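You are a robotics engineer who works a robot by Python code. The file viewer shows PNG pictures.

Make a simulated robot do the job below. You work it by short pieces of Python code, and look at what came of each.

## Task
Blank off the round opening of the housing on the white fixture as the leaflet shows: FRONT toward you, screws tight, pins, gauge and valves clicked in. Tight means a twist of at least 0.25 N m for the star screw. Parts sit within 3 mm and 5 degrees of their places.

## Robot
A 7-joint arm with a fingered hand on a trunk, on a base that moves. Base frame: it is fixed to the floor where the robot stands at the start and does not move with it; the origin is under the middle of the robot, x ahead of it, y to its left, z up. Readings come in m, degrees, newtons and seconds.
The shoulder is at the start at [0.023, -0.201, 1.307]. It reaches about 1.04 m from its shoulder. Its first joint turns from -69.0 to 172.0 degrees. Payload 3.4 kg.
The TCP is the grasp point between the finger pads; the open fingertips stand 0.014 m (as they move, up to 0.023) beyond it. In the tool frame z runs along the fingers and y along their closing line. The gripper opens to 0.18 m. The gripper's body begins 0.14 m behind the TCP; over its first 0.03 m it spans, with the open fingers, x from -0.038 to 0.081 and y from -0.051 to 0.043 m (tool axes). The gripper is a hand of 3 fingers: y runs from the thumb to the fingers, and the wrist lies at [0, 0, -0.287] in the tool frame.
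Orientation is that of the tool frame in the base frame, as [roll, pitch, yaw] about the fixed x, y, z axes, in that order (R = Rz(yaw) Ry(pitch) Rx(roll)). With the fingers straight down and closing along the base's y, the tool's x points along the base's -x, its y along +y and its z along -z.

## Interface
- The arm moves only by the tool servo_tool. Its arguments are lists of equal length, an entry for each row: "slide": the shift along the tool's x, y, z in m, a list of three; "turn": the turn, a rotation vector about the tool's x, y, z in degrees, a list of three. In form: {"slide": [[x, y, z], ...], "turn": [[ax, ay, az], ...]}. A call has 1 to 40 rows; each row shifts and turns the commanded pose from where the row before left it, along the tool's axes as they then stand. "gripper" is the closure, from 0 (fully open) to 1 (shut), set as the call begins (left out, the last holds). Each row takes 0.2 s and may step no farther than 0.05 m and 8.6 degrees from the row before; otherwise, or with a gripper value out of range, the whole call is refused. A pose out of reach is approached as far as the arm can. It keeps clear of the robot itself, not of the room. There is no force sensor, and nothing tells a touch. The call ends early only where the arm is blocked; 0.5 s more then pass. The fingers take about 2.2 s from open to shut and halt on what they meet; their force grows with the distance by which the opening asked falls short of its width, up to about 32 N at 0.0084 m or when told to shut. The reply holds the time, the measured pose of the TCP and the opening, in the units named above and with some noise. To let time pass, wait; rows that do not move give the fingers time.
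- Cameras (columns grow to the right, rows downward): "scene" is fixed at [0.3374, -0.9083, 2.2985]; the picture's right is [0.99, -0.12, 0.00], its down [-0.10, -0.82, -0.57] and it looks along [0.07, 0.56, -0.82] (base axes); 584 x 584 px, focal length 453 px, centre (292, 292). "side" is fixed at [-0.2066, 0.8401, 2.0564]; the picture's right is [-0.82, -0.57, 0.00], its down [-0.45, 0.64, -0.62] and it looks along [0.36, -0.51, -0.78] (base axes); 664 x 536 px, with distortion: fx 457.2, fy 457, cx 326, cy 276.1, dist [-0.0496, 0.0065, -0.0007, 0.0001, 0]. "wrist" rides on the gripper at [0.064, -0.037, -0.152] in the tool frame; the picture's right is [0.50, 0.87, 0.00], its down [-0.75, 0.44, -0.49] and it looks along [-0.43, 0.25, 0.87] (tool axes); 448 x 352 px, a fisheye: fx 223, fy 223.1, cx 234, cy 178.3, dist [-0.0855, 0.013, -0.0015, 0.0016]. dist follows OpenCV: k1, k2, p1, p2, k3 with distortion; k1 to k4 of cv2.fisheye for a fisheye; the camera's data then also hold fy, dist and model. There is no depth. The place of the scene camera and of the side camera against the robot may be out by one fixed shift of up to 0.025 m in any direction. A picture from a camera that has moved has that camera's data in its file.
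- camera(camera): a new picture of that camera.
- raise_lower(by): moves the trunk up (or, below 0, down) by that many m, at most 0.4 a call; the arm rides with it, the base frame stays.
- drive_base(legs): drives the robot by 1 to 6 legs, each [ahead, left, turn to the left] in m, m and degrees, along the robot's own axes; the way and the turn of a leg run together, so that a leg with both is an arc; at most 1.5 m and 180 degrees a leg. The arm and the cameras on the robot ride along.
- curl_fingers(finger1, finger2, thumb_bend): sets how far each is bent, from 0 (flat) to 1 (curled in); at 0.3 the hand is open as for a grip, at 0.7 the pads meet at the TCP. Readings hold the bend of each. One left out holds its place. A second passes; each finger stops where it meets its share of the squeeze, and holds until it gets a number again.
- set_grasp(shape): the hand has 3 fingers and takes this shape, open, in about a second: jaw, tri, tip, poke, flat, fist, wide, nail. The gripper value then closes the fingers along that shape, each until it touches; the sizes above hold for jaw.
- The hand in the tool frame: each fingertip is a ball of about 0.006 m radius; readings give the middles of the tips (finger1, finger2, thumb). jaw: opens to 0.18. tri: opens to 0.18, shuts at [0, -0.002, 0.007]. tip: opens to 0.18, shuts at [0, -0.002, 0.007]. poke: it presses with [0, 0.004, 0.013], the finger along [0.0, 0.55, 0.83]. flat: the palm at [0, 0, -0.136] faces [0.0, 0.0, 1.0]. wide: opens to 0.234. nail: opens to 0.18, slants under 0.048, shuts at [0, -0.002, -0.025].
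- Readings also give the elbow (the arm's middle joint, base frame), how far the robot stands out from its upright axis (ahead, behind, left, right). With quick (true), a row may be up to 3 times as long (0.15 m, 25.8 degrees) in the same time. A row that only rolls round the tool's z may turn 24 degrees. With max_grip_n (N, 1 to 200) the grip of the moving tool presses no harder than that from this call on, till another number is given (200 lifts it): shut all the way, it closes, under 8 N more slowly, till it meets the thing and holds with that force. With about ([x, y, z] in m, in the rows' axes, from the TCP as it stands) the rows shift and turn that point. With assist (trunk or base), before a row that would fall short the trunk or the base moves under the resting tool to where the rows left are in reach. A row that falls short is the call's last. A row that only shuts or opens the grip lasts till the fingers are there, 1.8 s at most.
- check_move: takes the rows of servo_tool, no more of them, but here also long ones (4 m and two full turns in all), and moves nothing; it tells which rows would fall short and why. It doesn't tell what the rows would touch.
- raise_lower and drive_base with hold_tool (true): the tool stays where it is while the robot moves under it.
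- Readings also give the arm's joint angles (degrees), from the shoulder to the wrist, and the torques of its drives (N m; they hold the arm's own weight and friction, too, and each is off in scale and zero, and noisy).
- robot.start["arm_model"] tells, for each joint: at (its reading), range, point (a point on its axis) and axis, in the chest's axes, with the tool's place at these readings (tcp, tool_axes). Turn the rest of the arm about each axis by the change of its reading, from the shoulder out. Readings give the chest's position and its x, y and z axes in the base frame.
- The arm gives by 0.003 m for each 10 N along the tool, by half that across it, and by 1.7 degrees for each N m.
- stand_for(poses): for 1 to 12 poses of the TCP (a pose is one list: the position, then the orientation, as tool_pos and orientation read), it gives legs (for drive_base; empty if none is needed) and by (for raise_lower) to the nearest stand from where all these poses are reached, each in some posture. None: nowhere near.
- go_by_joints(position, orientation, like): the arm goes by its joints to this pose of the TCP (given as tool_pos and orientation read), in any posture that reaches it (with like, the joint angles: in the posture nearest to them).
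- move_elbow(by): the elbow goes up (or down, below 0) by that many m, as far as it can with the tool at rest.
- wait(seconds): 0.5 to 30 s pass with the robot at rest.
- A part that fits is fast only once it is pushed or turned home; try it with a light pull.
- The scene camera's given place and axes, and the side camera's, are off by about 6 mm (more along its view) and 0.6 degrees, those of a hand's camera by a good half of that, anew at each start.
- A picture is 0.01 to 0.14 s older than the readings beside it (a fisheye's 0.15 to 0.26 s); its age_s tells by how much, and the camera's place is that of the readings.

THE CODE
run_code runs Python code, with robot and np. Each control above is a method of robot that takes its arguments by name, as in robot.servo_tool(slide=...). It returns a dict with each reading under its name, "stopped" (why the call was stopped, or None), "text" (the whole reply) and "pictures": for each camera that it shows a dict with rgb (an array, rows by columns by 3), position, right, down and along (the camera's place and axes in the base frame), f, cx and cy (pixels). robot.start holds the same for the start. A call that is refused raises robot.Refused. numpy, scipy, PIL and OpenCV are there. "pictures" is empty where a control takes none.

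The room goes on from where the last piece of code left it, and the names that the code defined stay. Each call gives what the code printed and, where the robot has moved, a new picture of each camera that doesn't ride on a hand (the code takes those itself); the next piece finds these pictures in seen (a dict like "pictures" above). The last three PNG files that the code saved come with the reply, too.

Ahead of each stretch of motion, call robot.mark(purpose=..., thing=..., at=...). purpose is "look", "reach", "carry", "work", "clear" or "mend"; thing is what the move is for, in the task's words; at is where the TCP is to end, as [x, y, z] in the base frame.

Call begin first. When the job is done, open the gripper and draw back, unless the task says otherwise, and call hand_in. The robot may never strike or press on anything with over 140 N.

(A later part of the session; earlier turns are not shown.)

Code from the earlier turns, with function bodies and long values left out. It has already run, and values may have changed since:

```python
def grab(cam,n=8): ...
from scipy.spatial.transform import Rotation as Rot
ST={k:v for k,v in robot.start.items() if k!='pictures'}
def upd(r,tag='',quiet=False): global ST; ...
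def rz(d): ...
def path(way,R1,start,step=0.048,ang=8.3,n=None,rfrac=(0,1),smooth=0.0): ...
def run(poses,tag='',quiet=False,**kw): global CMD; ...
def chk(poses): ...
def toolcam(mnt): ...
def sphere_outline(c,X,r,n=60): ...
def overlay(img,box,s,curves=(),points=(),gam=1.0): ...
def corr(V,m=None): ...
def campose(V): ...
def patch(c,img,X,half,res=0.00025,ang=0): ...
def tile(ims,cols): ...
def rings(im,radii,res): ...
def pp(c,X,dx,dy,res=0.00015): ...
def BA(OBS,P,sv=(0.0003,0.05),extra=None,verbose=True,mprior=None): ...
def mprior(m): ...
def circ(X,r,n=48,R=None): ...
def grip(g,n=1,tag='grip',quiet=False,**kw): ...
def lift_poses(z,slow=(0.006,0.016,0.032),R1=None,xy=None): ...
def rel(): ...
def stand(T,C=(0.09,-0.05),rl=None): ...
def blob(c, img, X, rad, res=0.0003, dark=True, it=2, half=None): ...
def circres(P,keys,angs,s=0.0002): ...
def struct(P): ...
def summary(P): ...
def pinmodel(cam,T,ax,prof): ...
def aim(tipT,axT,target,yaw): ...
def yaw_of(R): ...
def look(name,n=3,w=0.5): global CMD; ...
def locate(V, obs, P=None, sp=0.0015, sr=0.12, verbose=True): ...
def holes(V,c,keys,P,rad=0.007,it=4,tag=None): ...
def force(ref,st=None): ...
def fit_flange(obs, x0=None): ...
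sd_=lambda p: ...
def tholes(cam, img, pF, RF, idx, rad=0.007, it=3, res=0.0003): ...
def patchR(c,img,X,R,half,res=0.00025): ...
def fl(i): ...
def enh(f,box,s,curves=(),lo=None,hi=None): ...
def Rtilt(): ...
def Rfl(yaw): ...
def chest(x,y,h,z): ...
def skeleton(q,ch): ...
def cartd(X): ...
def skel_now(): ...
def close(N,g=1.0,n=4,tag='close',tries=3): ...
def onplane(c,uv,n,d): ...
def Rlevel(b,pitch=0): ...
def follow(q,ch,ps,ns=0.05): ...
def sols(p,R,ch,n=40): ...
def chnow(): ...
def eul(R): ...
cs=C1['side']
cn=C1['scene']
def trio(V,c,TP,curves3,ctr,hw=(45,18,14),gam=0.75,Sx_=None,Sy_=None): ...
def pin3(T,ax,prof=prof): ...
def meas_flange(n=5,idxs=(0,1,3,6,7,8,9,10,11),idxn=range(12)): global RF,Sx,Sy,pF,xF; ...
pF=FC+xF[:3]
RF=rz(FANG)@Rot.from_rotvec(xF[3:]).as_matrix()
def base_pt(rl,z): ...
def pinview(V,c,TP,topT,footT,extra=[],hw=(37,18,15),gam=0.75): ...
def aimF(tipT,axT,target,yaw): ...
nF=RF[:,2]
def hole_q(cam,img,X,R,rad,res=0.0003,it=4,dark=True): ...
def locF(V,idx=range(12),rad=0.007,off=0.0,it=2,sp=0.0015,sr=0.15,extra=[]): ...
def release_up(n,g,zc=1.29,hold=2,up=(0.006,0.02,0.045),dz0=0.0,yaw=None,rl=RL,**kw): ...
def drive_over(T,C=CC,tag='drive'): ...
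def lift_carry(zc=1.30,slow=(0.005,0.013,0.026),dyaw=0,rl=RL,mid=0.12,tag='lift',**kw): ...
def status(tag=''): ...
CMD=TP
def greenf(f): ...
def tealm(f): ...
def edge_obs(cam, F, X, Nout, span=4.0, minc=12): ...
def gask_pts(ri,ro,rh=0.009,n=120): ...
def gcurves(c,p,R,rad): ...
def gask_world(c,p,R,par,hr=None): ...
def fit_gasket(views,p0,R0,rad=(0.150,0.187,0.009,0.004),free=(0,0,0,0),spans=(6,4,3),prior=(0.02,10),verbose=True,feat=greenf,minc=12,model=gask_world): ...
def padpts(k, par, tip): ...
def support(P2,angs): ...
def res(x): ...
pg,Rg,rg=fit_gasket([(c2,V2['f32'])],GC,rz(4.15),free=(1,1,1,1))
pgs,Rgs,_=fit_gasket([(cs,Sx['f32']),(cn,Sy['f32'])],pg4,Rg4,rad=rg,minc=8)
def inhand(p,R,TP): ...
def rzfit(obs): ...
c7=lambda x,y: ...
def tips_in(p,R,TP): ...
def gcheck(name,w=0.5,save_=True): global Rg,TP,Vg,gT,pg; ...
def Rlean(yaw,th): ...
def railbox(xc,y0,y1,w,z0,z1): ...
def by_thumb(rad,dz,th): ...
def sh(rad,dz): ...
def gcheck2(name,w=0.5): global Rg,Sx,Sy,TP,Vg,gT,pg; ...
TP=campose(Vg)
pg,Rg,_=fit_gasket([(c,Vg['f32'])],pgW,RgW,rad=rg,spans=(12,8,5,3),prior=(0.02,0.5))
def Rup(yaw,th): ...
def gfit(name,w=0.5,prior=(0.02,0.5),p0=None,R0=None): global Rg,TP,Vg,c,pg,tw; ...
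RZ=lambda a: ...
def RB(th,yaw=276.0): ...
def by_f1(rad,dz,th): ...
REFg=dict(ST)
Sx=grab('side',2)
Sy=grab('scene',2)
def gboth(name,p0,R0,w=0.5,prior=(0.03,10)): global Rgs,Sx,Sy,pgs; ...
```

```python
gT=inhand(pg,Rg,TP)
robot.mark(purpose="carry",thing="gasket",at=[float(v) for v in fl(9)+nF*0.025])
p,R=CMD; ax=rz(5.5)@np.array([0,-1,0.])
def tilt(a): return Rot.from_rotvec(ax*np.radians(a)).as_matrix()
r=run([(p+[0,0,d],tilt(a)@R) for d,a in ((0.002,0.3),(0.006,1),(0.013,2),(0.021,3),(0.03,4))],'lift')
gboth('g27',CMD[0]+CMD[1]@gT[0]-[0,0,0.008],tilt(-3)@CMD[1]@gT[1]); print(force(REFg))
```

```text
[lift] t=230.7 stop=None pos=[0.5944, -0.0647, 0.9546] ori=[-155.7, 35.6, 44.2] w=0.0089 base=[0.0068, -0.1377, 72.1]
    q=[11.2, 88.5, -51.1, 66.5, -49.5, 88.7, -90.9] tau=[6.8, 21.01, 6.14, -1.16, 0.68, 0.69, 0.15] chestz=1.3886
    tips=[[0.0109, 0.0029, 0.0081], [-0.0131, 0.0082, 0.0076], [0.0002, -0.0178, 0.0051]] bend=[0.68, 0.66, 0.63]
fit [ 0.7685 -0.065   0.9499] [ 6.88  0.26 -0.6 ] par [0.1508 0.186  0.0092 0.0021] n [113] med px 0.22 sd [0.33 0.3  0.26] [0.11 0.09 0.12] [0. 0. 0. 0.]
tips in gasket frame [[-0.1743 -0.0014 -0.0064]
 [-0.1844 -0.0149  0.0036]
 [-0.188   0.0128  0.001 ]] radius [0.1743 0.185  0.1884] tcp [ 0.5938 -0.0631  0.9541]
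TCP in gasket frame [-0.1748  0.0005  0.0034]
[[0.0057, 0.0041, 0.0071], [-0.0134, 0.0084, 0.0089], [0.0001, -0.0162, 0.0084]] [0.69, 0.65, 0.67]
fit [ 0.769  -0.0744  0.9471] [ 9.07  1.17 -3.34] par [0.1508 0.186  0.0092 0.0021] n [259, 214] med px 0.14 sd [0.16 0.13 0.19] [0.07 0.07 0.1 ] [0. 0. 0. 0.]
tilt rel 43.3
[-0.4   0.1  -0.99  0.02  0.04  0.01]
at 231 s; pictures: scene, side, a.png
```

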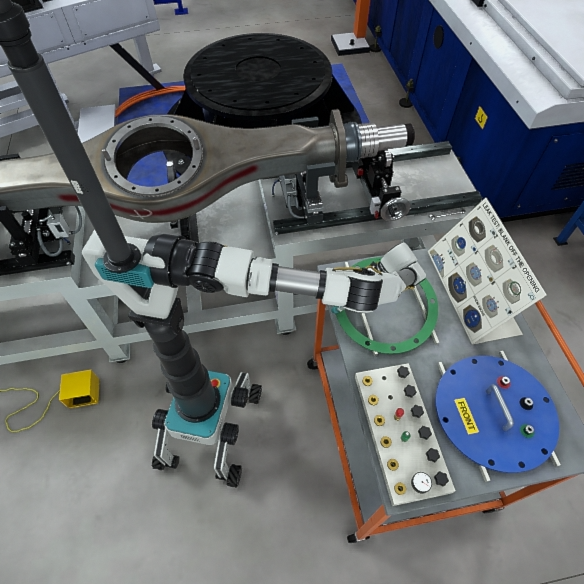

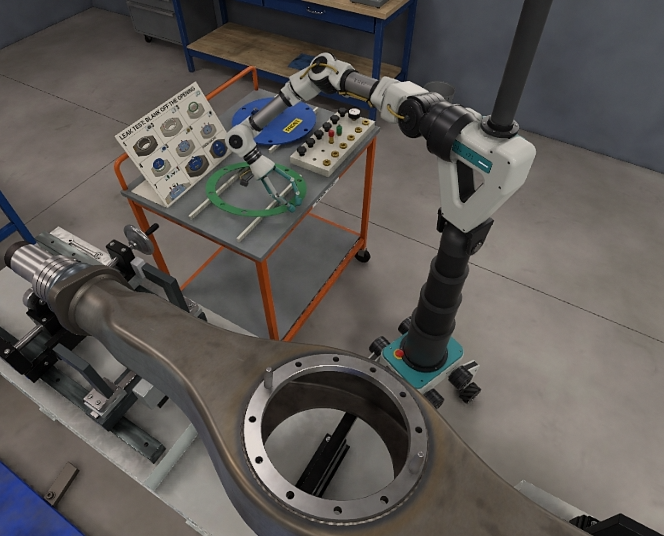

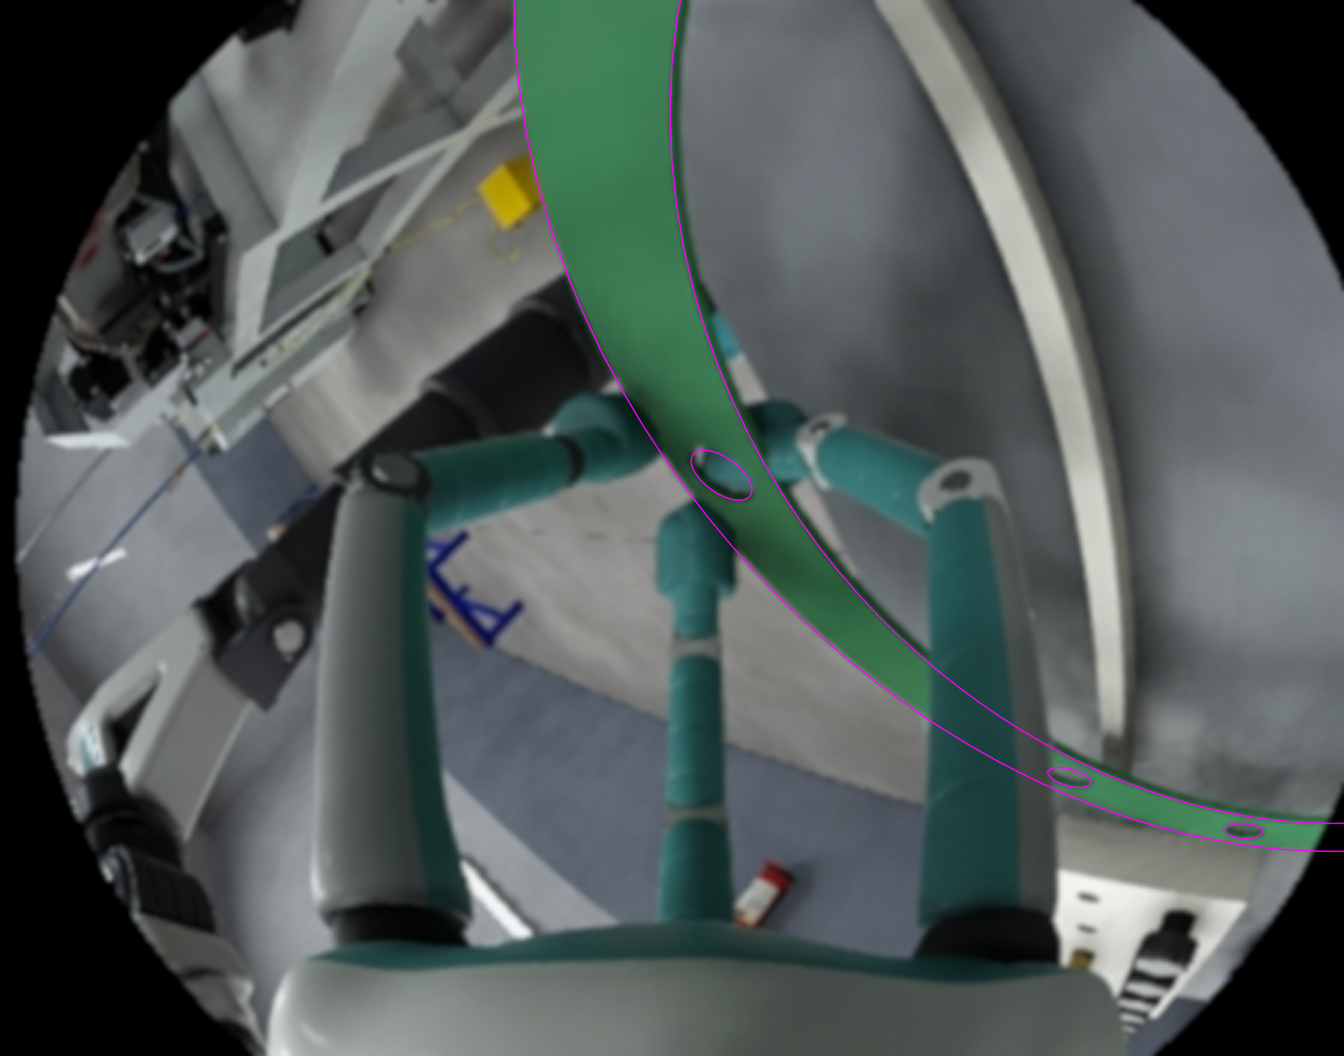

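```python
robot.mark(purpose="mend",thing="gasket (re-seat the grip between two holes)",at=[0.598,-0.04,0.924])
p,R=CMD; pt,Rt=by_f1(0.164,-0.0114,46)
r=run(path([pt],Rt,CMD,n=4),'down')
r=upd(robot.curl_fingers(finger1=0.675,finger2=0.59,thumb_bend=0.59),'curl')
upd(robot.wait(seconds=0.5),'wait',True)
Sx=grab('side',2); Sy=grab('scene',2)
p0=pgs.copy(); p0[2]=0.92
best=[]
for dy,yw in ((0,-3),(-0.01,-6),(0.01,0),(-0.02,-9),(0.02,3)):
    a,b,_=fit_gasket([(cs,Sx['f32']),(cn,Sy['f32'])],p0+[0,dy,0],rz(yw),rad=rg,minc=8,spans=(3,3,3,3,3,3))
```

```text
[down] t=232.6 stop=None pos=[0.5977, -0.067, 0.9218] ori=[-153.1, 38.6, 45.8] w=0.0071 base=[0.0068, -0.1378, 72.1]
    q=[13.4, 80.8, -50.8, 56.1, -53.2, 94.5, -94.1] tau=[6.43, 20.69, 4.23, -1.15, 0.05, 0.41, 0.23] chestz=1.3887
    tips=[[0.0105, 0.0056, 0.0079], [-0.009, 0.0077, 0.0094], [-0.0003, -0.0131, 0.0088]] bend=[0.67, 0.67, 0.69]
[curl] t=234.1 stop=None pos=[0.5984, -0.0677, 0.9219] ori=[-153.1, 38.5, 45.8] w=0.0249 base=[0.0068, -0.1378, 72.1]
    q=[13.4, 80.7, -50.8, 56.1, -53.3, 94.5, -94.0] tau=[7.12, 20.09, 5.14, -1.07, 0.45, 0.33, 0.24] chestz=1.3887
    tips=[[0.0077, 0.0083, 0.0092], [-0.0254, 0.016, 0.0097], [-0.001, -0.0308, 0.008]] bend=[0.68, 0.59, 0.59]
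fit [ 0.7759 -0.0765  0.9199] [ 0.09  0.13 -3.16] par [0.1508 0.186  0.0092 0.0021] n [288, 213] med px 0.14 sd [0.16 0.13 0.18] [0.07 0.07 0.09] [0. 0. 0. 0.]
fit [ 0.7759 -0.0765  0.9199] [ 0.09  0.13 -3.16] par [0.1508 0.186  0.0092 0.0021] n [288, 212] med px 0.13 sd [0.16 0.13 0.18] [0.07 0.07 0.09] [0. 0. 0. 0.]
fit [ 0.7759 -0.0765  0.9199] [ 0.09  0.13 -3.16] par [0.1508 0.186  0.0092 0.0021] n [288, 212] med px 0.13 sd [0.16 0.13 0.18] [0.07 0.07 0.09] [0. 0. 0. 0.]
fit [ 0.7759 -0.0765  0.9199] [ 0.09  0.13 -3.16] par [0.1508 0.186  0.0092 0.0021] n [288, 212] med px 0.13 sd [0.16 0.13 0.18] [0.07 0.08 0.09] [0. 0. 0. 0.]
fit [ 0.7758 -0.0764  0.9199] [ 0.11  0.13 -3.14] par [0.1508 0.186  0.0092 0.0021] n [289, 212] med px 0.13 sd [0.16 0.13 0.18] [0.07 0.07 0.09] [0. 0. 0. 0.]
at 235 s; pictures: scene, side
```

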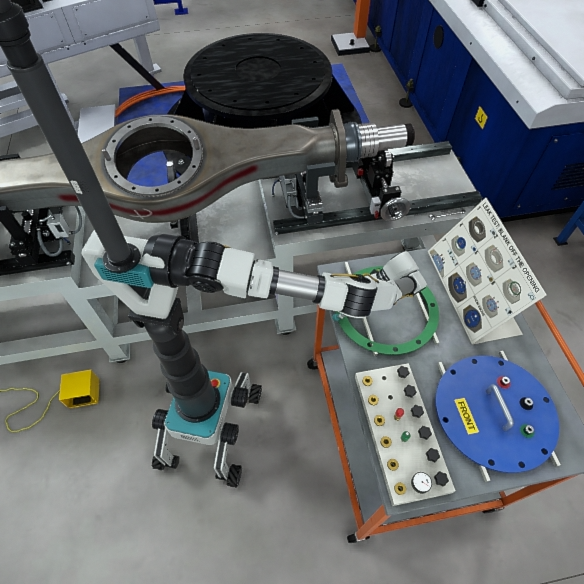

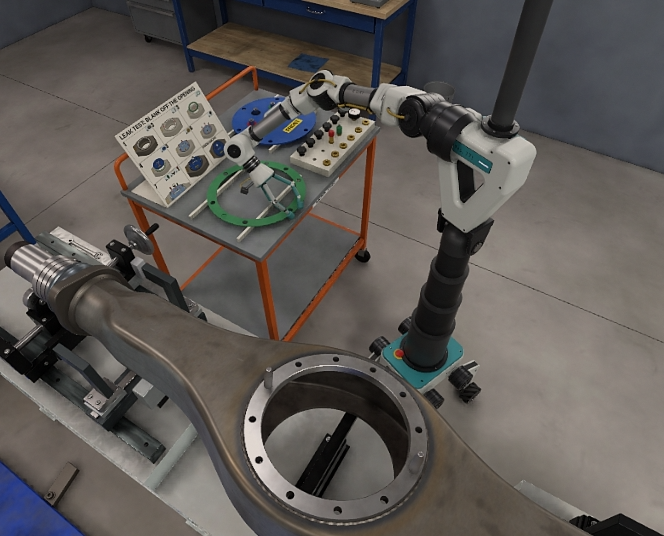

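```python
pgW,RgW=a.copy(),rz(-3.16)
gfit('g28',w=0,prior=(0.02,0.3)); print(ST['fingertips'],force(REFg))
```

```text
fit [ 0.7755 -0.0754  0.9204] [-0.26 -0.14 -2.98] par [0.1508 0.186  0.0092 0.0021] n [107] med px 0.25 sd [0.32 0.3  0.27] [0.1  0.09 0.12] [0. 0. 0. 0.]
tips in gasket frame [[-0.1749  0.0004 -0.0135]
 [-0.1867 -0.0287  0.0019]
 [-0.1988  0.0228  0.0067]] radius [0.1749 0.1889 0.2001] tcp [ 0.5979 -0.0665  0.9205]
TCP in gasket frame [-0.1778 -0.0003  0.0005]
[[0.0106, 0.0059, 0.0077], [-0.0223, 0.0179, 0.0086], [-0.001, -0.0308, 0.008]] [-0.09  0.24  1.36  0.02  0.02 -0.01]
at 235 s; pictures: a.png
```

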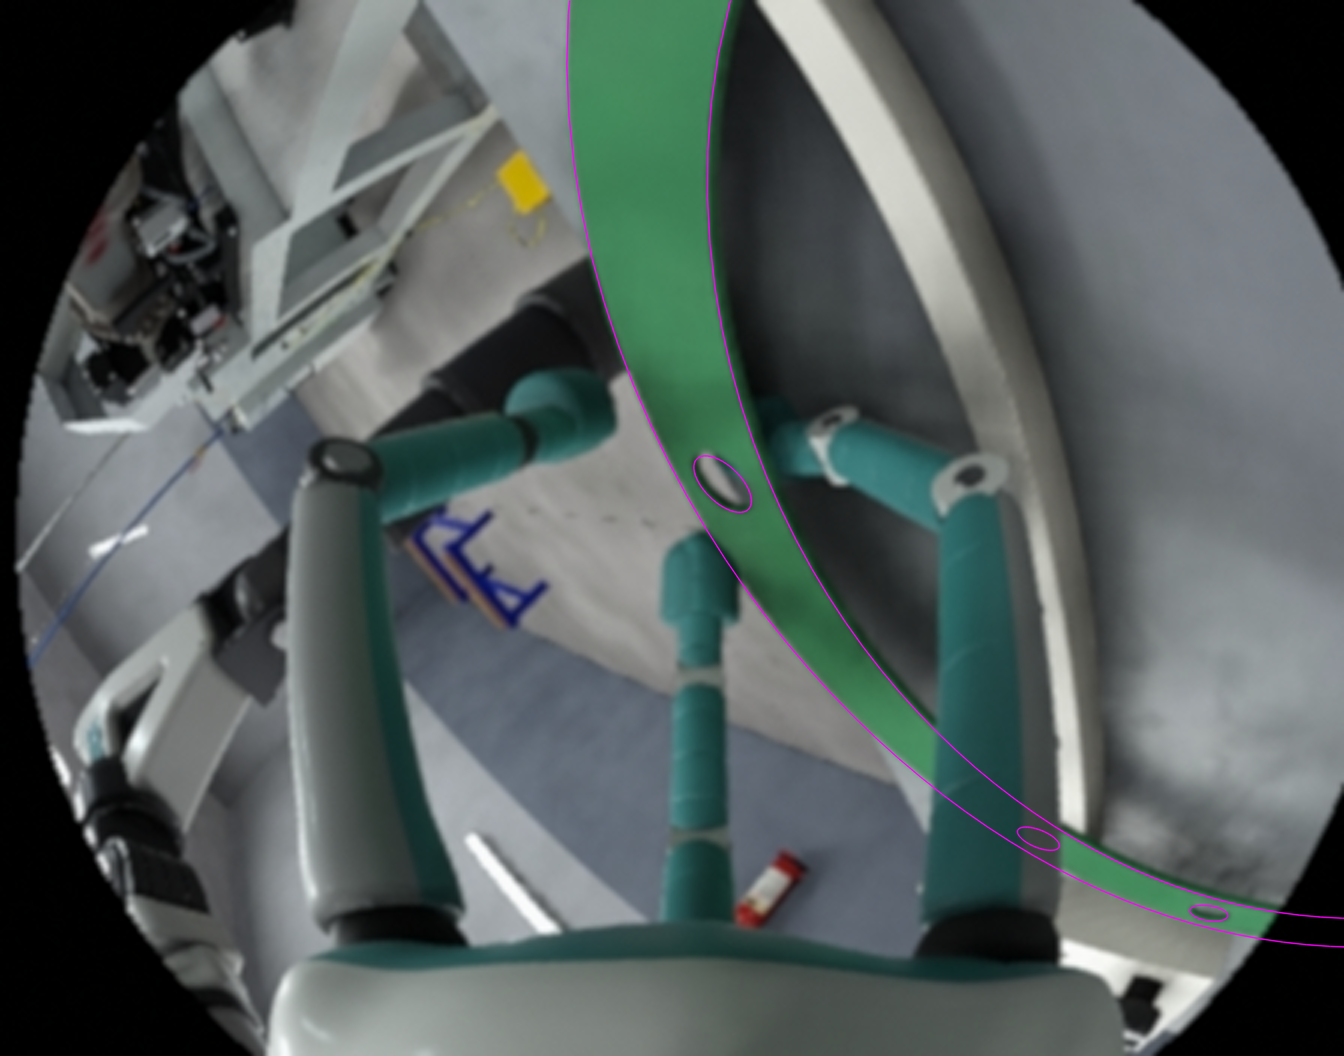

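```python
pgW=pg.copy(); ug=rz(6.4)@np.array([-1,0,0.])
pa,Ra=by_f1(0.1635,-0.0110,46); p,R=CMD
p1_=p+[0,0,0.0025]
r=run([(p1_,Ra),(p1_+(pa-p1_)*0.35,Ra),(p1_+(pa-p1_)*0.75,Ra),(pa,Ra)],'shift')
gfit('g29',prior=(0.02,0.3),p0=pg,R0=Rg); print(ST['fingertips'],force(REFg))
```

```text
[shift] t=236.1 stop=None pos=[0.6078, -0.0935, 0.923] ori=[-152.3, 38.2, 46.5] w=0.0228 base=[0.0068, -0.1377, 72.1]
    q=[10.2, 82.5, -51.4, 54.6, -50.4, 94.5, -98.7] tau=[4.55, 21.94, 3.75, -1.88, -0.16, -0.19, 0.3] chestz=1.3881
    tips=[[0.0095, 0.0044, 0.007], [-0.0274, 0.0159, 0.0082], [-0.001, -0.0308, 0.008]] bend=[0.68, 0.59, 0.59]
fit [ 0.777  -0.0769  0.92  ] [-0.27 -0.18 -2.69] par [0.1508 0.186  0.0092 0.0021] n [102] med px 0.24 sd [0.38 0.35 0.26] [0.11 0.08 0.14] [0. 0. 0. 0.]
tips in gasket frame [[-0.1625 -0.025  -0.0134]
 [-0.1797 -0.0561  0.0083]
 [-0.1887 -0.0032  0.0094]] radius [0.1644 0.1883 0.1887] tcp [ 0.6083 -0.0951  0.9226]
TCP in gasket frame [-0.1676 -0.0262  0.003 ]
[[0.0134, 0.0076, 0.0077], [-0.0274, 0.0159, 0.0082], [-0.001, -0.0308, 0.008]] [-3.51  2.41  3.76 -0.09 -0.05  0.17]
at 237 s; pictures: scene, side, a.png
```

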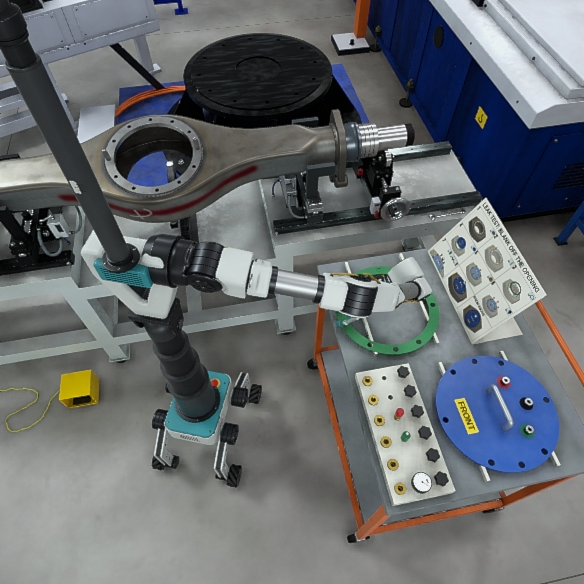

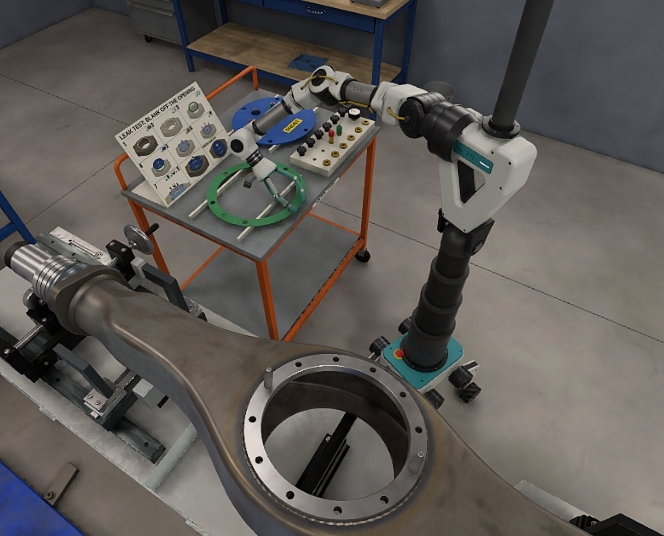

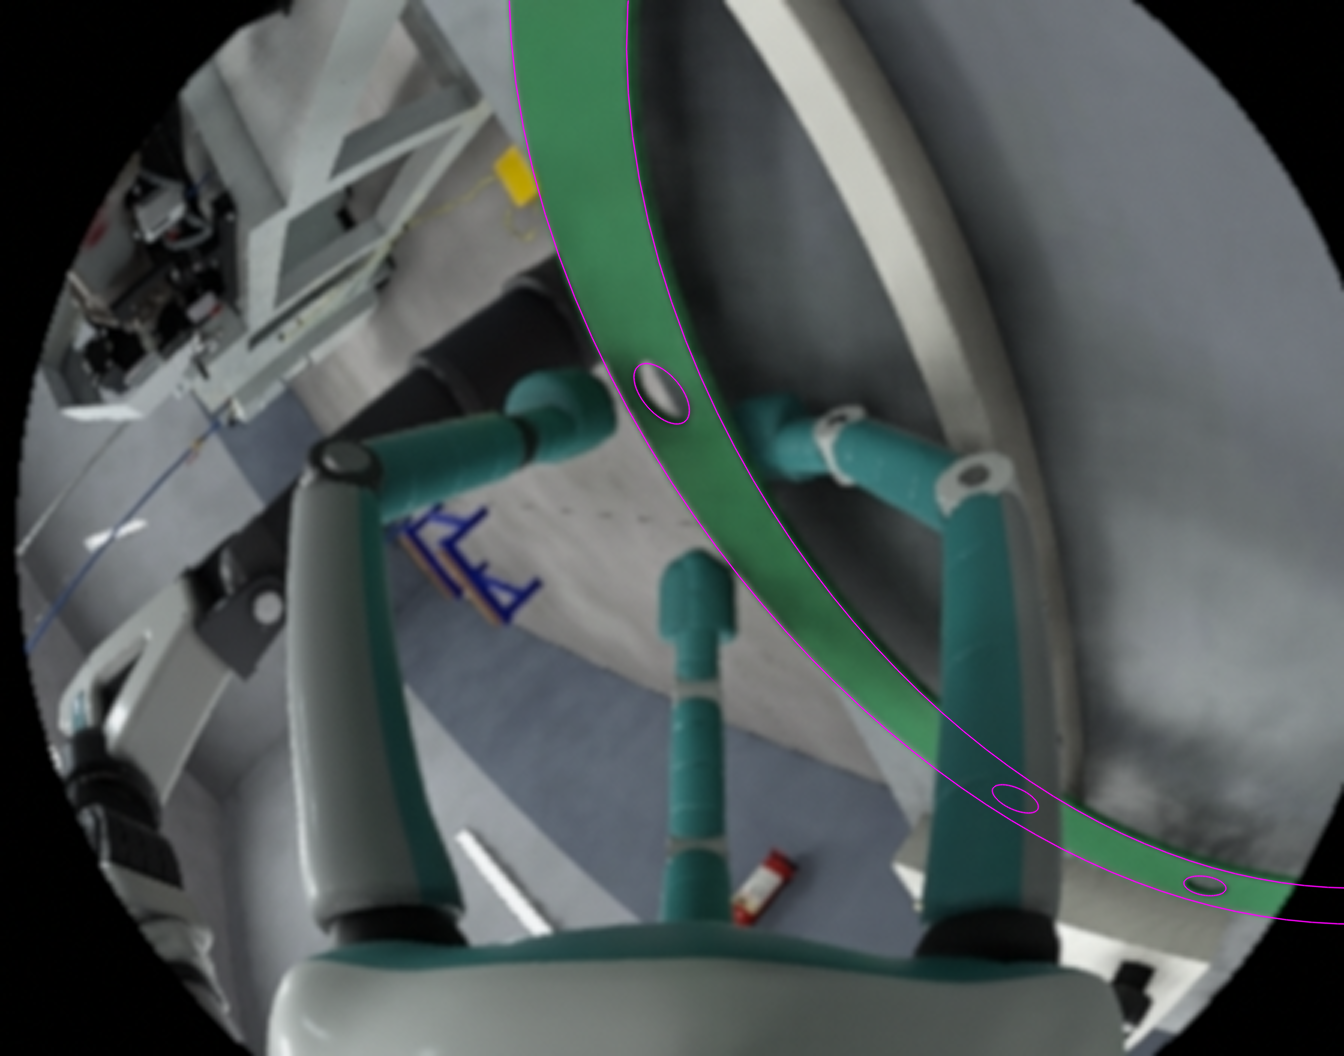

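```python
p,R=CMD; p=p+[0,0,0.0025]
r=run([(p,R)]*4,'close',gripper=1.0,max_grip_n=14)
gboth('g30',pg,Rg); print(force(REFg))
```

```text
[close] t=238.0 stop=None pos=[0.6085, -0.0952, 0.9258] ori=[-152.3, 38.4, 46.3] w=0.0203 base=[0.0068, -0.1377, 72.1]
    q=[10.2, 82.8, -51.4, 54.8, -50.3, 94.7, -98.6] tau=[6.55, 20.87, 4.69, -1.62, 0.43, 0.27, 0.19] chestz=1.3876
    tips=[[0.011, 0.0047, 0.0078], [-0.0132, 0.0056, 0.0076], [0.0003, -0.0212, 0.0069]] bend=[0.67, 0.67, 0.63]
fit [ 0.7778 -0.074   0.9215] [-0.16 -0.43 -3.81] par [0.1508 0.186  0.0092 0.0021] n [96] med px 0.21 sd [0.42 0.36 0.29] [0.12 0.09 0.16] [0. 0. 0. 0.]
tips in gasket frame [[-0.1643 -0.0312 -0.0091]
 [-0.177  -0.0415  0.0043]
 [-0.1834 -0.0157  0.0094]] radius [0.1672 0.1818 0.184 ] tcp [ 0.6083 -0.095   0.9258]
TCP in gasket frame [-0.1677 -0.0322  0.0054]
[[0.0114, 0.0063, 0.0074], [-0.0095, 0.0031, 0.0085], [-0.0002, -0.0222, 0.0064]] [0.67, 0.68, 0.63]
fit [ 0.7804 -0.0734  0.9201] [-0.01  0.06 -4.95] par [0.1508 0.186  0.0092 0.0021] n [269, 204] med px 0.14 sd [0.16 0.13 0.19] [0.08 0.07 0.1 ] [0. 0. 0. 0.]
tilt rel 46.6
[-0.31  0.04  1.56 -0.07 -0.04  0.06]
at 239 s; pictures: scene, side, a.png
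```

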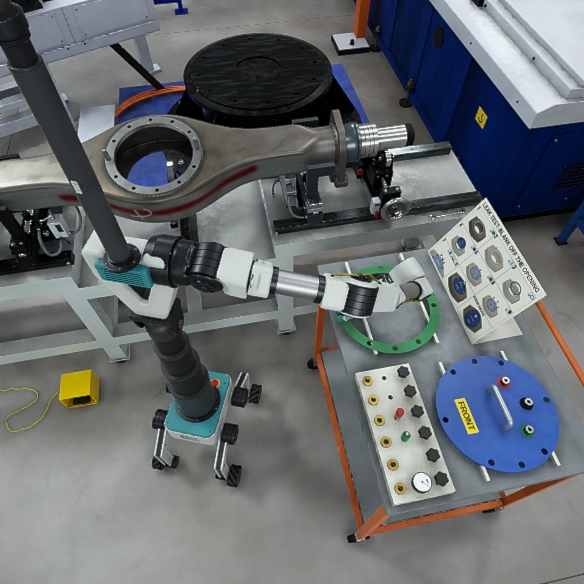

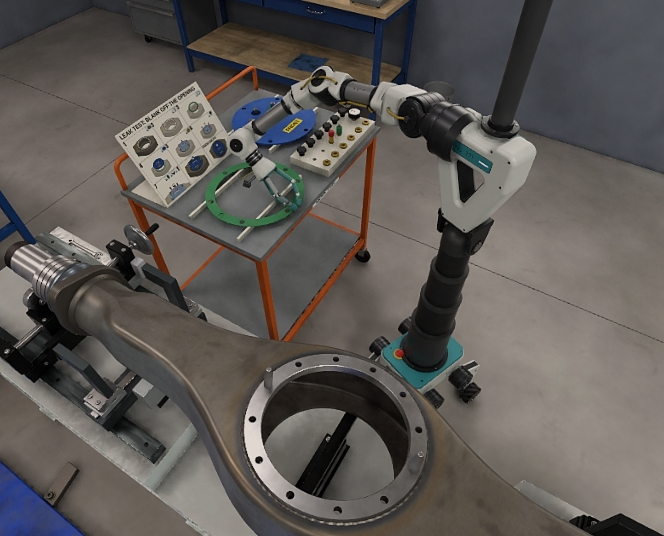

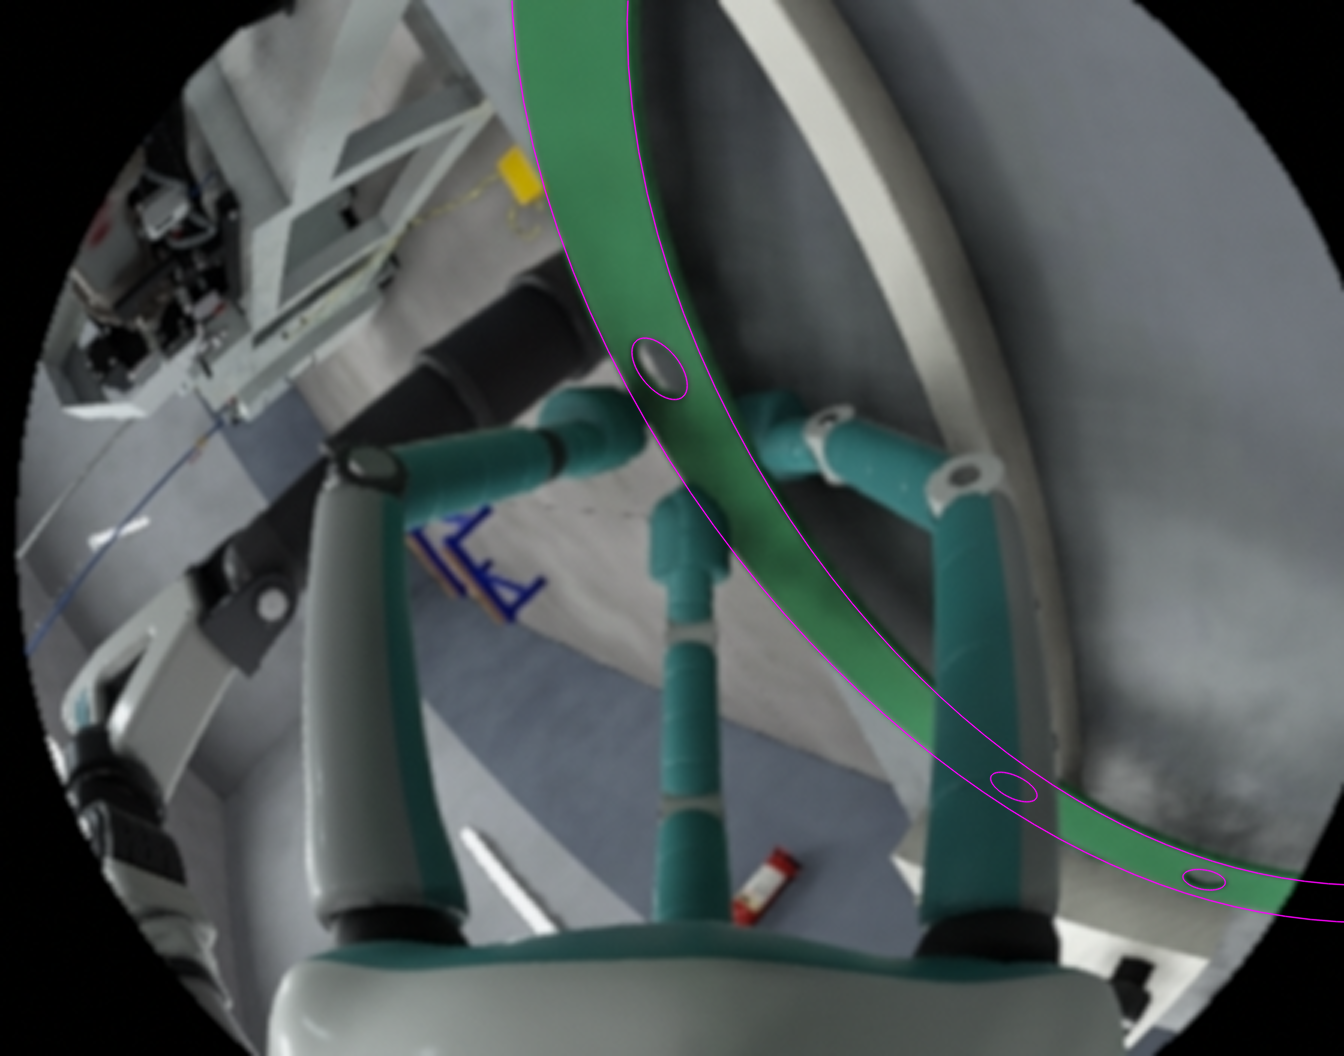

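```python
for k in range(2):
    r=upd(robot.wait(seconds=0.5),'wait',True); print(ST['time_s'],ST['fingertips'],ST['bend'],ST['grip_width'])
gboth('g31',pgs,Rgs,w=0); print(force(REFg))
```

```text
239.4 [[0.0104, 0.0035, 0.0065], [-0.0039, -0.0032, 0.0056], [-0.0007, -0.0097, 0.0049]] [0.68, 0.71, 0.65] 0.0127
240.0 [[0.0104, 0.0035, 0.0065], [-0.0039, -0.0032, 0.0056], [-0.0007, -0.0097, 0.0049]] [0.68, 0.71, 0.65] 0.0127
fit [ 0.781  -0.0723  0.922 ] [-0.25 -0.5  -5.22] par [0.1508 0.186  0.0092 0.0021] n [94] med px 0.26 sd [0.43 0.37 0.33] [0.14 0.09 0.16] [0. 0. 0. 0.]
tips in gasket frame [[-0.1677 -0.0351 -0.0071]
 [-0.1773 -0.0386  0.005 ]
 [-0.1786 -0.0315  0.0059]] radius [0.1713 0.1814 0.1813] tcp [ 0.6084 -0.0946  0.9258]
TCP in gasket frame [-0.1698 -0.0379  0.0052]
[[0.0104, 0.0035, 0.0065], [-0.0039, -0.0032, 0.0056], [-0.0007, -0.0097, 0.0049]] [0.68, 0.71, 0.65]
fit [ 0.7818 -0.073   0.9208] [ 0.06 -0.36 -5.5 ] par [0.1508 0.186  0.0092 0.0021] n [274, 207] med px 0.14 sd [0.16 0.13 0.19] [0.08 0.07 0.1 ] [0. 0. 0. 0.]
tilt rel 46.9
[-0.5   1.04 -0.41 -0.08  0.01  0.12]
at 240 s; pictures: scene, side, a.png
```

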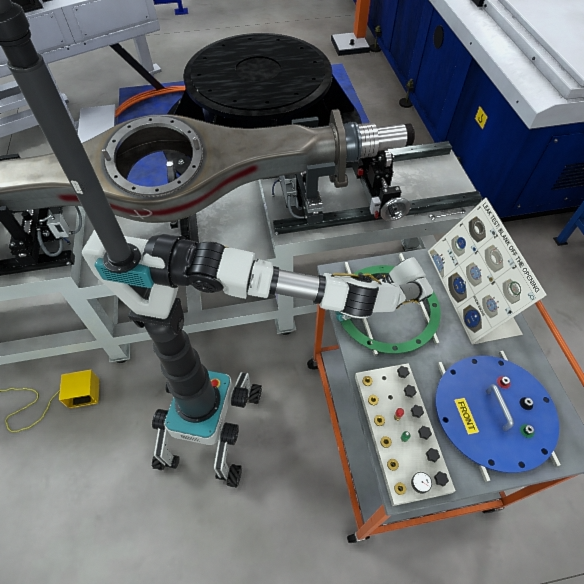

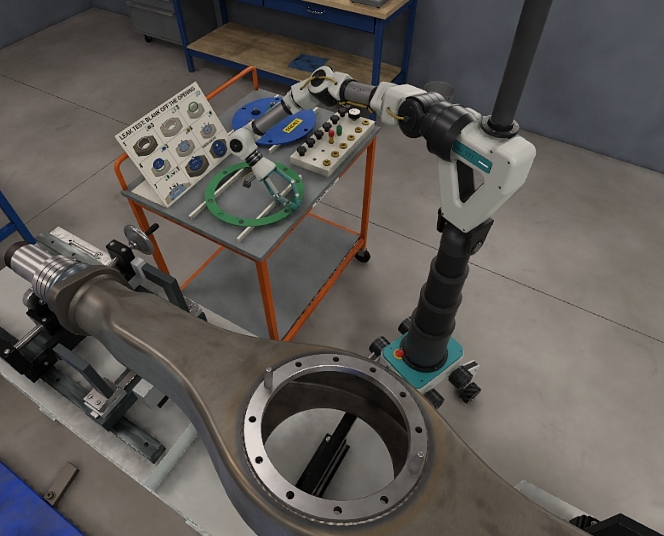

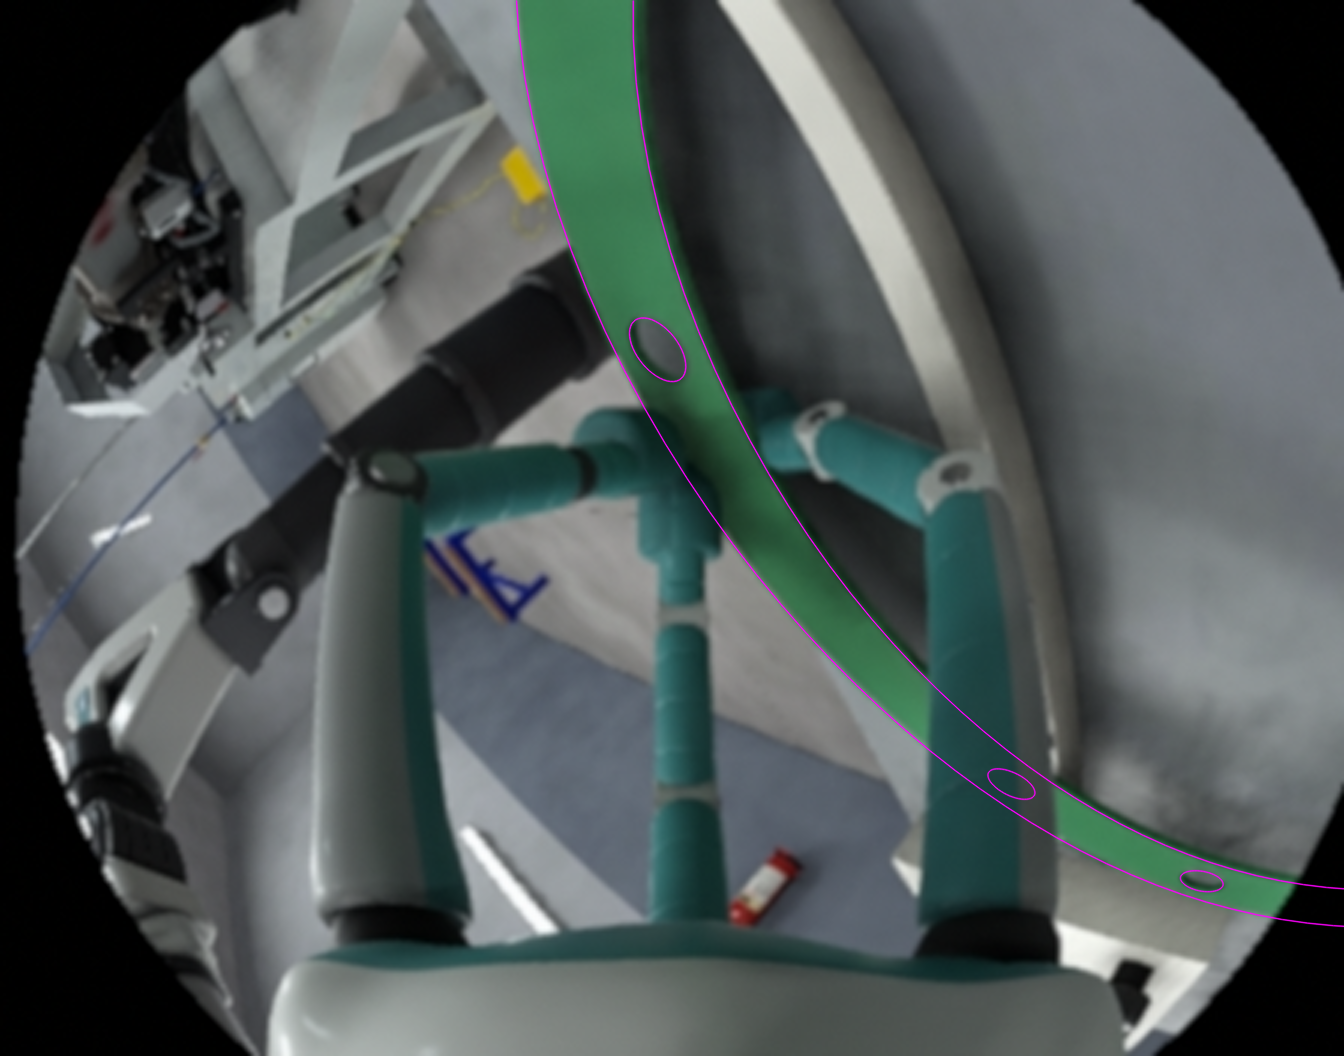

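```python
gT=inhand(pgs,Rgs,TP)
robot.mark(purpose="carry",thing="gasket",at=[float(v) for v in fl(9)+nF*0.025])
p,R=CMD; ax=rz(6.4)@np.array([0,-1,0.])
r=run([(p+[0,0,d],tilt(a)@R) for d,a in ((0.002,0.3),(0.006,0.8),(0.014,1.5),(0.026,2.5),(0.04,3))],'lift')
gboth('g32',CMD[0]+CMD[1]@gT[0]-[0,0,0.012],tilt(-4)@CMD[1]@gT[1]); print(force(REFg))
```

```text
[lift] t=241.7 stop=None pos=[0.6075, -0.096, 0.9663] ori=[-154.9, 36.3, 44.9] w=0.0121 base=[0.0068, -0.1377, 72.1]
    q=[7.3, 91.7, -52.1, 65.1, -45.2, 89.7, -96.5] tau=[5.39, 22.62, 4.8, -1.7, 0.47, 0.61, 0.22] chestz=1.3883
    tips=[[0.0099, 0.0026, 0.0083], [-0.0041, -0.0042, 0.006], [-0.0007, -0.0097, 0.0049]] bend=[0.69, 0.71, 0.66]
fit [ 0.781  -0.073   0.9661] [-6.47 -2.92 -5.43] par [0.1508 0.186  0.0092 0.0021] n [93] med px 0.18 sd [0.37 0.31 0.34] [0.13 0.09 0.14] [0. 0. 0. 0.]
tips in gasket frame [[-0.1703 -0.0347 -0.0088]
 [-0.179  -0.0392  0.0035]
 [-0.1795 -0.0328  0.005 ]] radius [0.1738 0.1832 0.1824] tcp [ 0.6073 -0.095   0.9654]
TCP in gasket frame [-0.1706 -0.039   0.0036]
[[0.0099, 0.0026, 0.0083], [-0.0041, -0.0042, 0.006], [-0.0007, -0.0097, 0.0049]] [0.69, 0.71, 0.66]
fit [ 0.7804 -0.0736  0.965 ] [-6.57 -3.01 -5.48] par [0.1508 0.186  0.0092 0.0021] n [283, 191] med px 0.14 sd [0.16 0.14 0.19] [0.08 0.07 0.09] [0. 0. 0. 0.]
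tilt rel 45.0
[-1.37  0.86 -1.58 -0.1  -0.04  0.09]
at 242 s; pictures: scene, side, a.png
```

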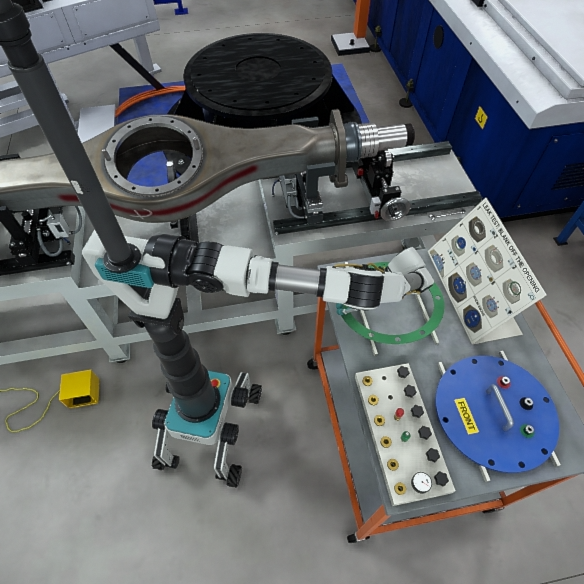

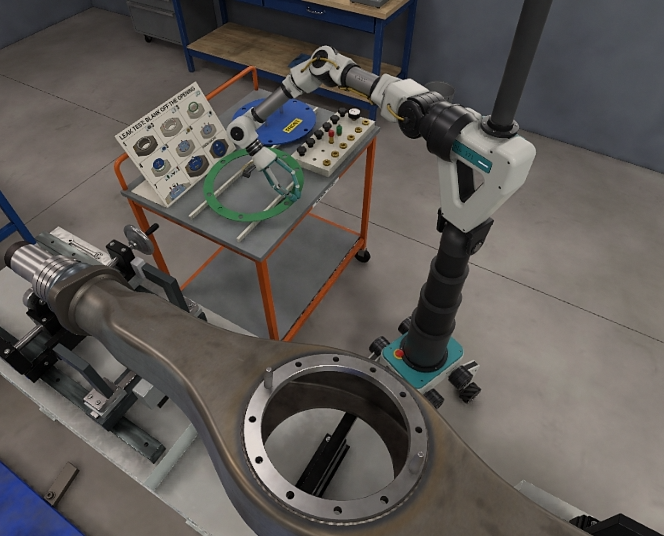

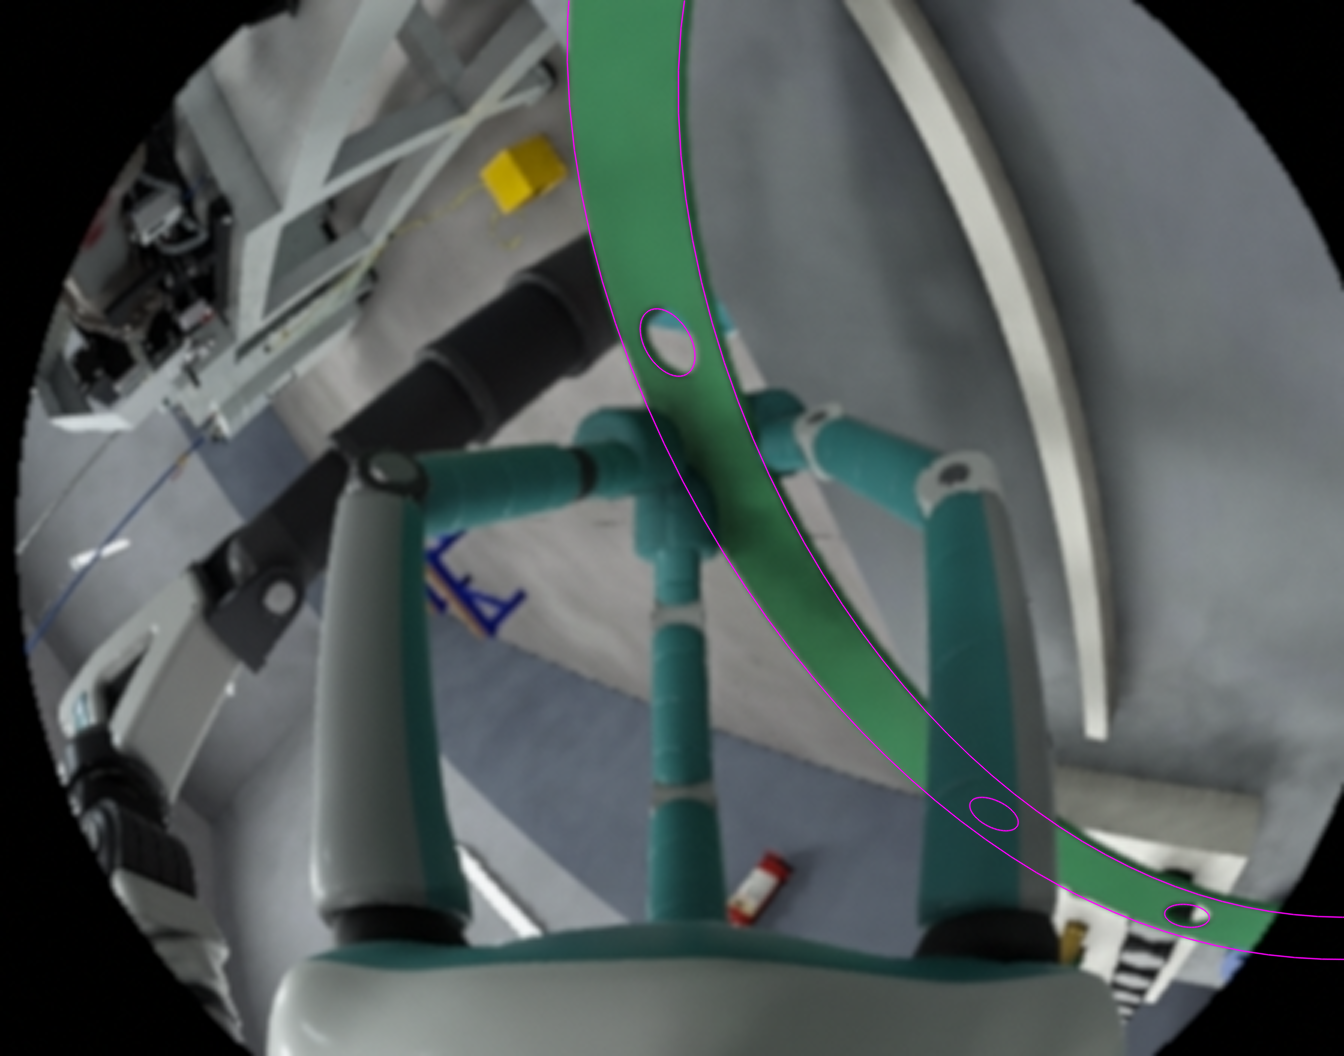

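```python
nF=RF[:,2]
gT=inhand(pg,Rg,TP)
def hand_for(pr,Rr,g=None):
    g=gT if g is None else g; R=Rr@g[1].T; return pr-R@g[0],R
RG=RF@rz(90)
def ringF(h,dt=0.0): return pF+nF*(h+0.0024),Rot.from_rotvec(RF[:,0]*np.radians(dt)).as_matrix()@RG
Hp=hand_for(*ringF(0.015)); Hu=hand_for(*ringF(0.15,-5))
print(Hp[0],Hu[0],eul(Hp[1]))
q=np.array(ST['joint angles']); x0,y0,h0=ST['robot x, y, heading']; chz=ST['chest position'][2]; ch=chnow()
out=[]
for bx in (0.0,0.06,0.12):
  for by in (-0.22,-0.17,-0.12,-0.07):
    for bh in (150,158,166,174):
        # carry pose at the present base = Hu seen from the new base
        Rb=rz(h0-bh); Hc=(np.r_[x0,y0,0]+Rb@(Hu[0]-[bx,by,0]),Rb@Hu[1])
        ps=path([CMD[0]+[0,0,0.1],Hc[0]],Hc[1],CMD)
        q1,m1,e1,_=follow(q,ch,ps)
        q2,m2,e2,_=follow(q1,chest(bx,by,bh,chz),path([Hp[0]],Hp[1],Hu))
        out.append((round(min(m1,m2)),round(max(e1,e2),3),bx,by,bh,Hc[0].round(2),q1.round(0),q2.round(0)))
out.sort(key=lambda t:(-t[0],t[1]))
for o_ in out[:12]: print(o_)
```

```text
[0.0256 0.4019 1.1447] [0.028  0.3701 1.2911] [-158.73689175589007, 25.07493545842003, 143.58449741082936]
(21, np.float64(0.0), 0.12, -0.07, 150, array([0.42, 0.04, 1.29]), array([ -4., 122., -10., 102., -30.,  94., -78.]), array([-19., 117., -10., 102., -40.,  79., -82.]))
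(21, np.float64(0.0), 0.12, -0.07, 158, array([ 0.44, -0.01,  1.29]), array([ 14., 126., -32., 106., -29.,  93., -80.]), array([  7., 116., -37., 105., -42.,  78., -82.]))
(20, np.float64(0.0), 0.06, -0.07, 150, array([ 0.43, -0.01,  1.29]), array([ 10., 125., -26., 106., -31.,  95., -83.]), array([ -0., 115., -29., 106., -44.,  80., -85.]))
(18, np.float64(0.0), 0.12, -0.12, 158, array([ 0.49, -0.01,  1.29]), array([  9., 125., -31.,  97., -30.,  97., -86.]), array([  1., 115., -34.,  96., -40.,  82., -89.]))
(17, np.float64(0.0), 0.0, -0.07, 150, array([ 0.44, -0.07,  1.29]), array([ 20., 130., -40., 109., -33.,  97., -91.]), array([ 14., 119., -46., 108., -45.,  80., -92.]))
(17, np.float64(0.0), 0.06, -0.12, 158, array([ 0.49, -0.07,  1.29]), array([ 18., 130., -44., 100., -31.,  98., -93.]), array([ 13., 119., -50., 100., -41.,  81., -95.]))
(16, np.float64(0.0), 0.12, -0.17, 166, array([ 0.55, -0.08,  1.29]), array([ 16., 130., -49.,  90., -28.,  99., -97.]), array([ 12., 119., -54.,  90., -36.,  83., -99.]))
(16, np.float64(0.0), 0.12, -0.12, 150, array([0.47, 0.05, 1.29]), array([-10., 122.,  -7.,  93., -31.,  99., -83.]), array([-24., 118.,  -7.,  92., -38.,  82., -89.]))
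(15, np.float64(0.0), 0.0, -0.12, 150, array([ 0.49, -0.06,  1.29]), array([ 14., 128., -37.,  99., -33., 100., -96.]), array([  6., 118., -41.,  99., -43.,  83., -98.]))
(15, np.float64(0.0), 0.06, -0.12, 150, array([ 0.48, -0.  ,  1.29]), array([  4., 123., -23.,  97., -32., 100., -88.]), array([ -8., 116., -24.,  96., -42.,  83., -92.]))
(15, np.float64(0.0), 0.06, -0.07, 158, array([ 0.44, -0.07,  1.29]), array([ 23., 132., -45., 110., -31.,  94., -88.]), array([ 20., 120., -53., 109., -43.,  78., -88.]))
(15, np.float64(0.0), 0.12, -0.12, 166, array([ 0.5 , -0.08,  1.29]), array([ 21., 132., -50., 100., -28.,  95., -91.]), array([ 19., 121., -57., 100., -38.,  79., -93.]))
at 242 s; pictures: none, as the robot has not moved
```

```python
BS=(0.09,-0.11,158)
Rb=rz(h0-BS[2]); Hc=(np.r_[x0,y0,0]+Rb@(Hu[0]-[BS[0],BS[1],0]),Rb@Hu[1]); print(Hc[0])
ps=path([CMD[0]+[0,0,0.1],Hc[0]],Hc[1],CMD,step=0.032,smooth=0.08); print(len(ps),chk(ps)[:60])
r=run(ps,'raise')
gboth('g33',CMD[0]+CMD[1]@gT[0],CMD[1]@gT[1])
g2=inhand(pg,Rg,TP); print(gT[0],g2[0],Rot.from_matrix(gT[1].T@g2[1]).as_rotvec(degrees=True))
```

```text
[ 0.4812 -0.0417  1.2911]
13 every row is in reach
fingertips at the last pose, as now be
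[raise] t=245.4 stop=None pos=[0.4818, -0.0421, 1.293] ori=[-154.3, 28.1, 59.2] w=0.012 base=[0.0068, -0.1377, 72.1]
    q=[20.2, 124.7, -37.3, 101.5, -32.8, 98.6, -83.3] tau=[4.46, 15.72, 6.37, -3.64, 0.88, 0.5, 0.11] chestz=1.3878
    tips=[[0.0086, 0.0034, 0.0081], [-0.0041, -0.0042, 0.006], [-0.0007, -0.0097, 0.0049]] bend=[0.69, 0.71, 0.66]
fit [0.6445 0.017  1.3111] [-1.29 -7.75  7.17] par [0.1508 0.186  0.0092 0.0021] n [95] med px 0.21 sd [0.41 0.3  0.37] [0.15 0.09 0.13] [0. 0. 0. 0.]
tips in gasket frame [[-0.1692 -0.0356 -0.0076]
 [-0.1777 -0.0392  0.0041]
 [-0.1782 -0.0328  0.0057]] radius [0.1729 0.182  0.1812] tcp [ 0.4822 -0.0426  1.2933]
TCP in gasket frame [-0.1693 -0.0389  0.0042]
[[0.0086, 0.0034, 0.0081], [-0.0041, -0.0042, 0.006], [-0.0007, -0.0097, 0.0049]] [0.69, 0.71, 0.66]
fit [0.6443 0.0157 1.3103] [-0.72 -7.82  6.76] par [0.1508 0.186  0.0092 0.0021] n [276, 201] med px 0.2 sd [0.12 0.13 0.12] [0.06 0.06 0.08] [0. 0. 0. 0.]
tilt rel 45.0
[ 0.1111  0.0623 -0.1201] [ 0.11    0.0638 -0.1185] [-1.6678 -0.1718 -0.5777]
at 246 s; pictures: scene, side, a.png
```

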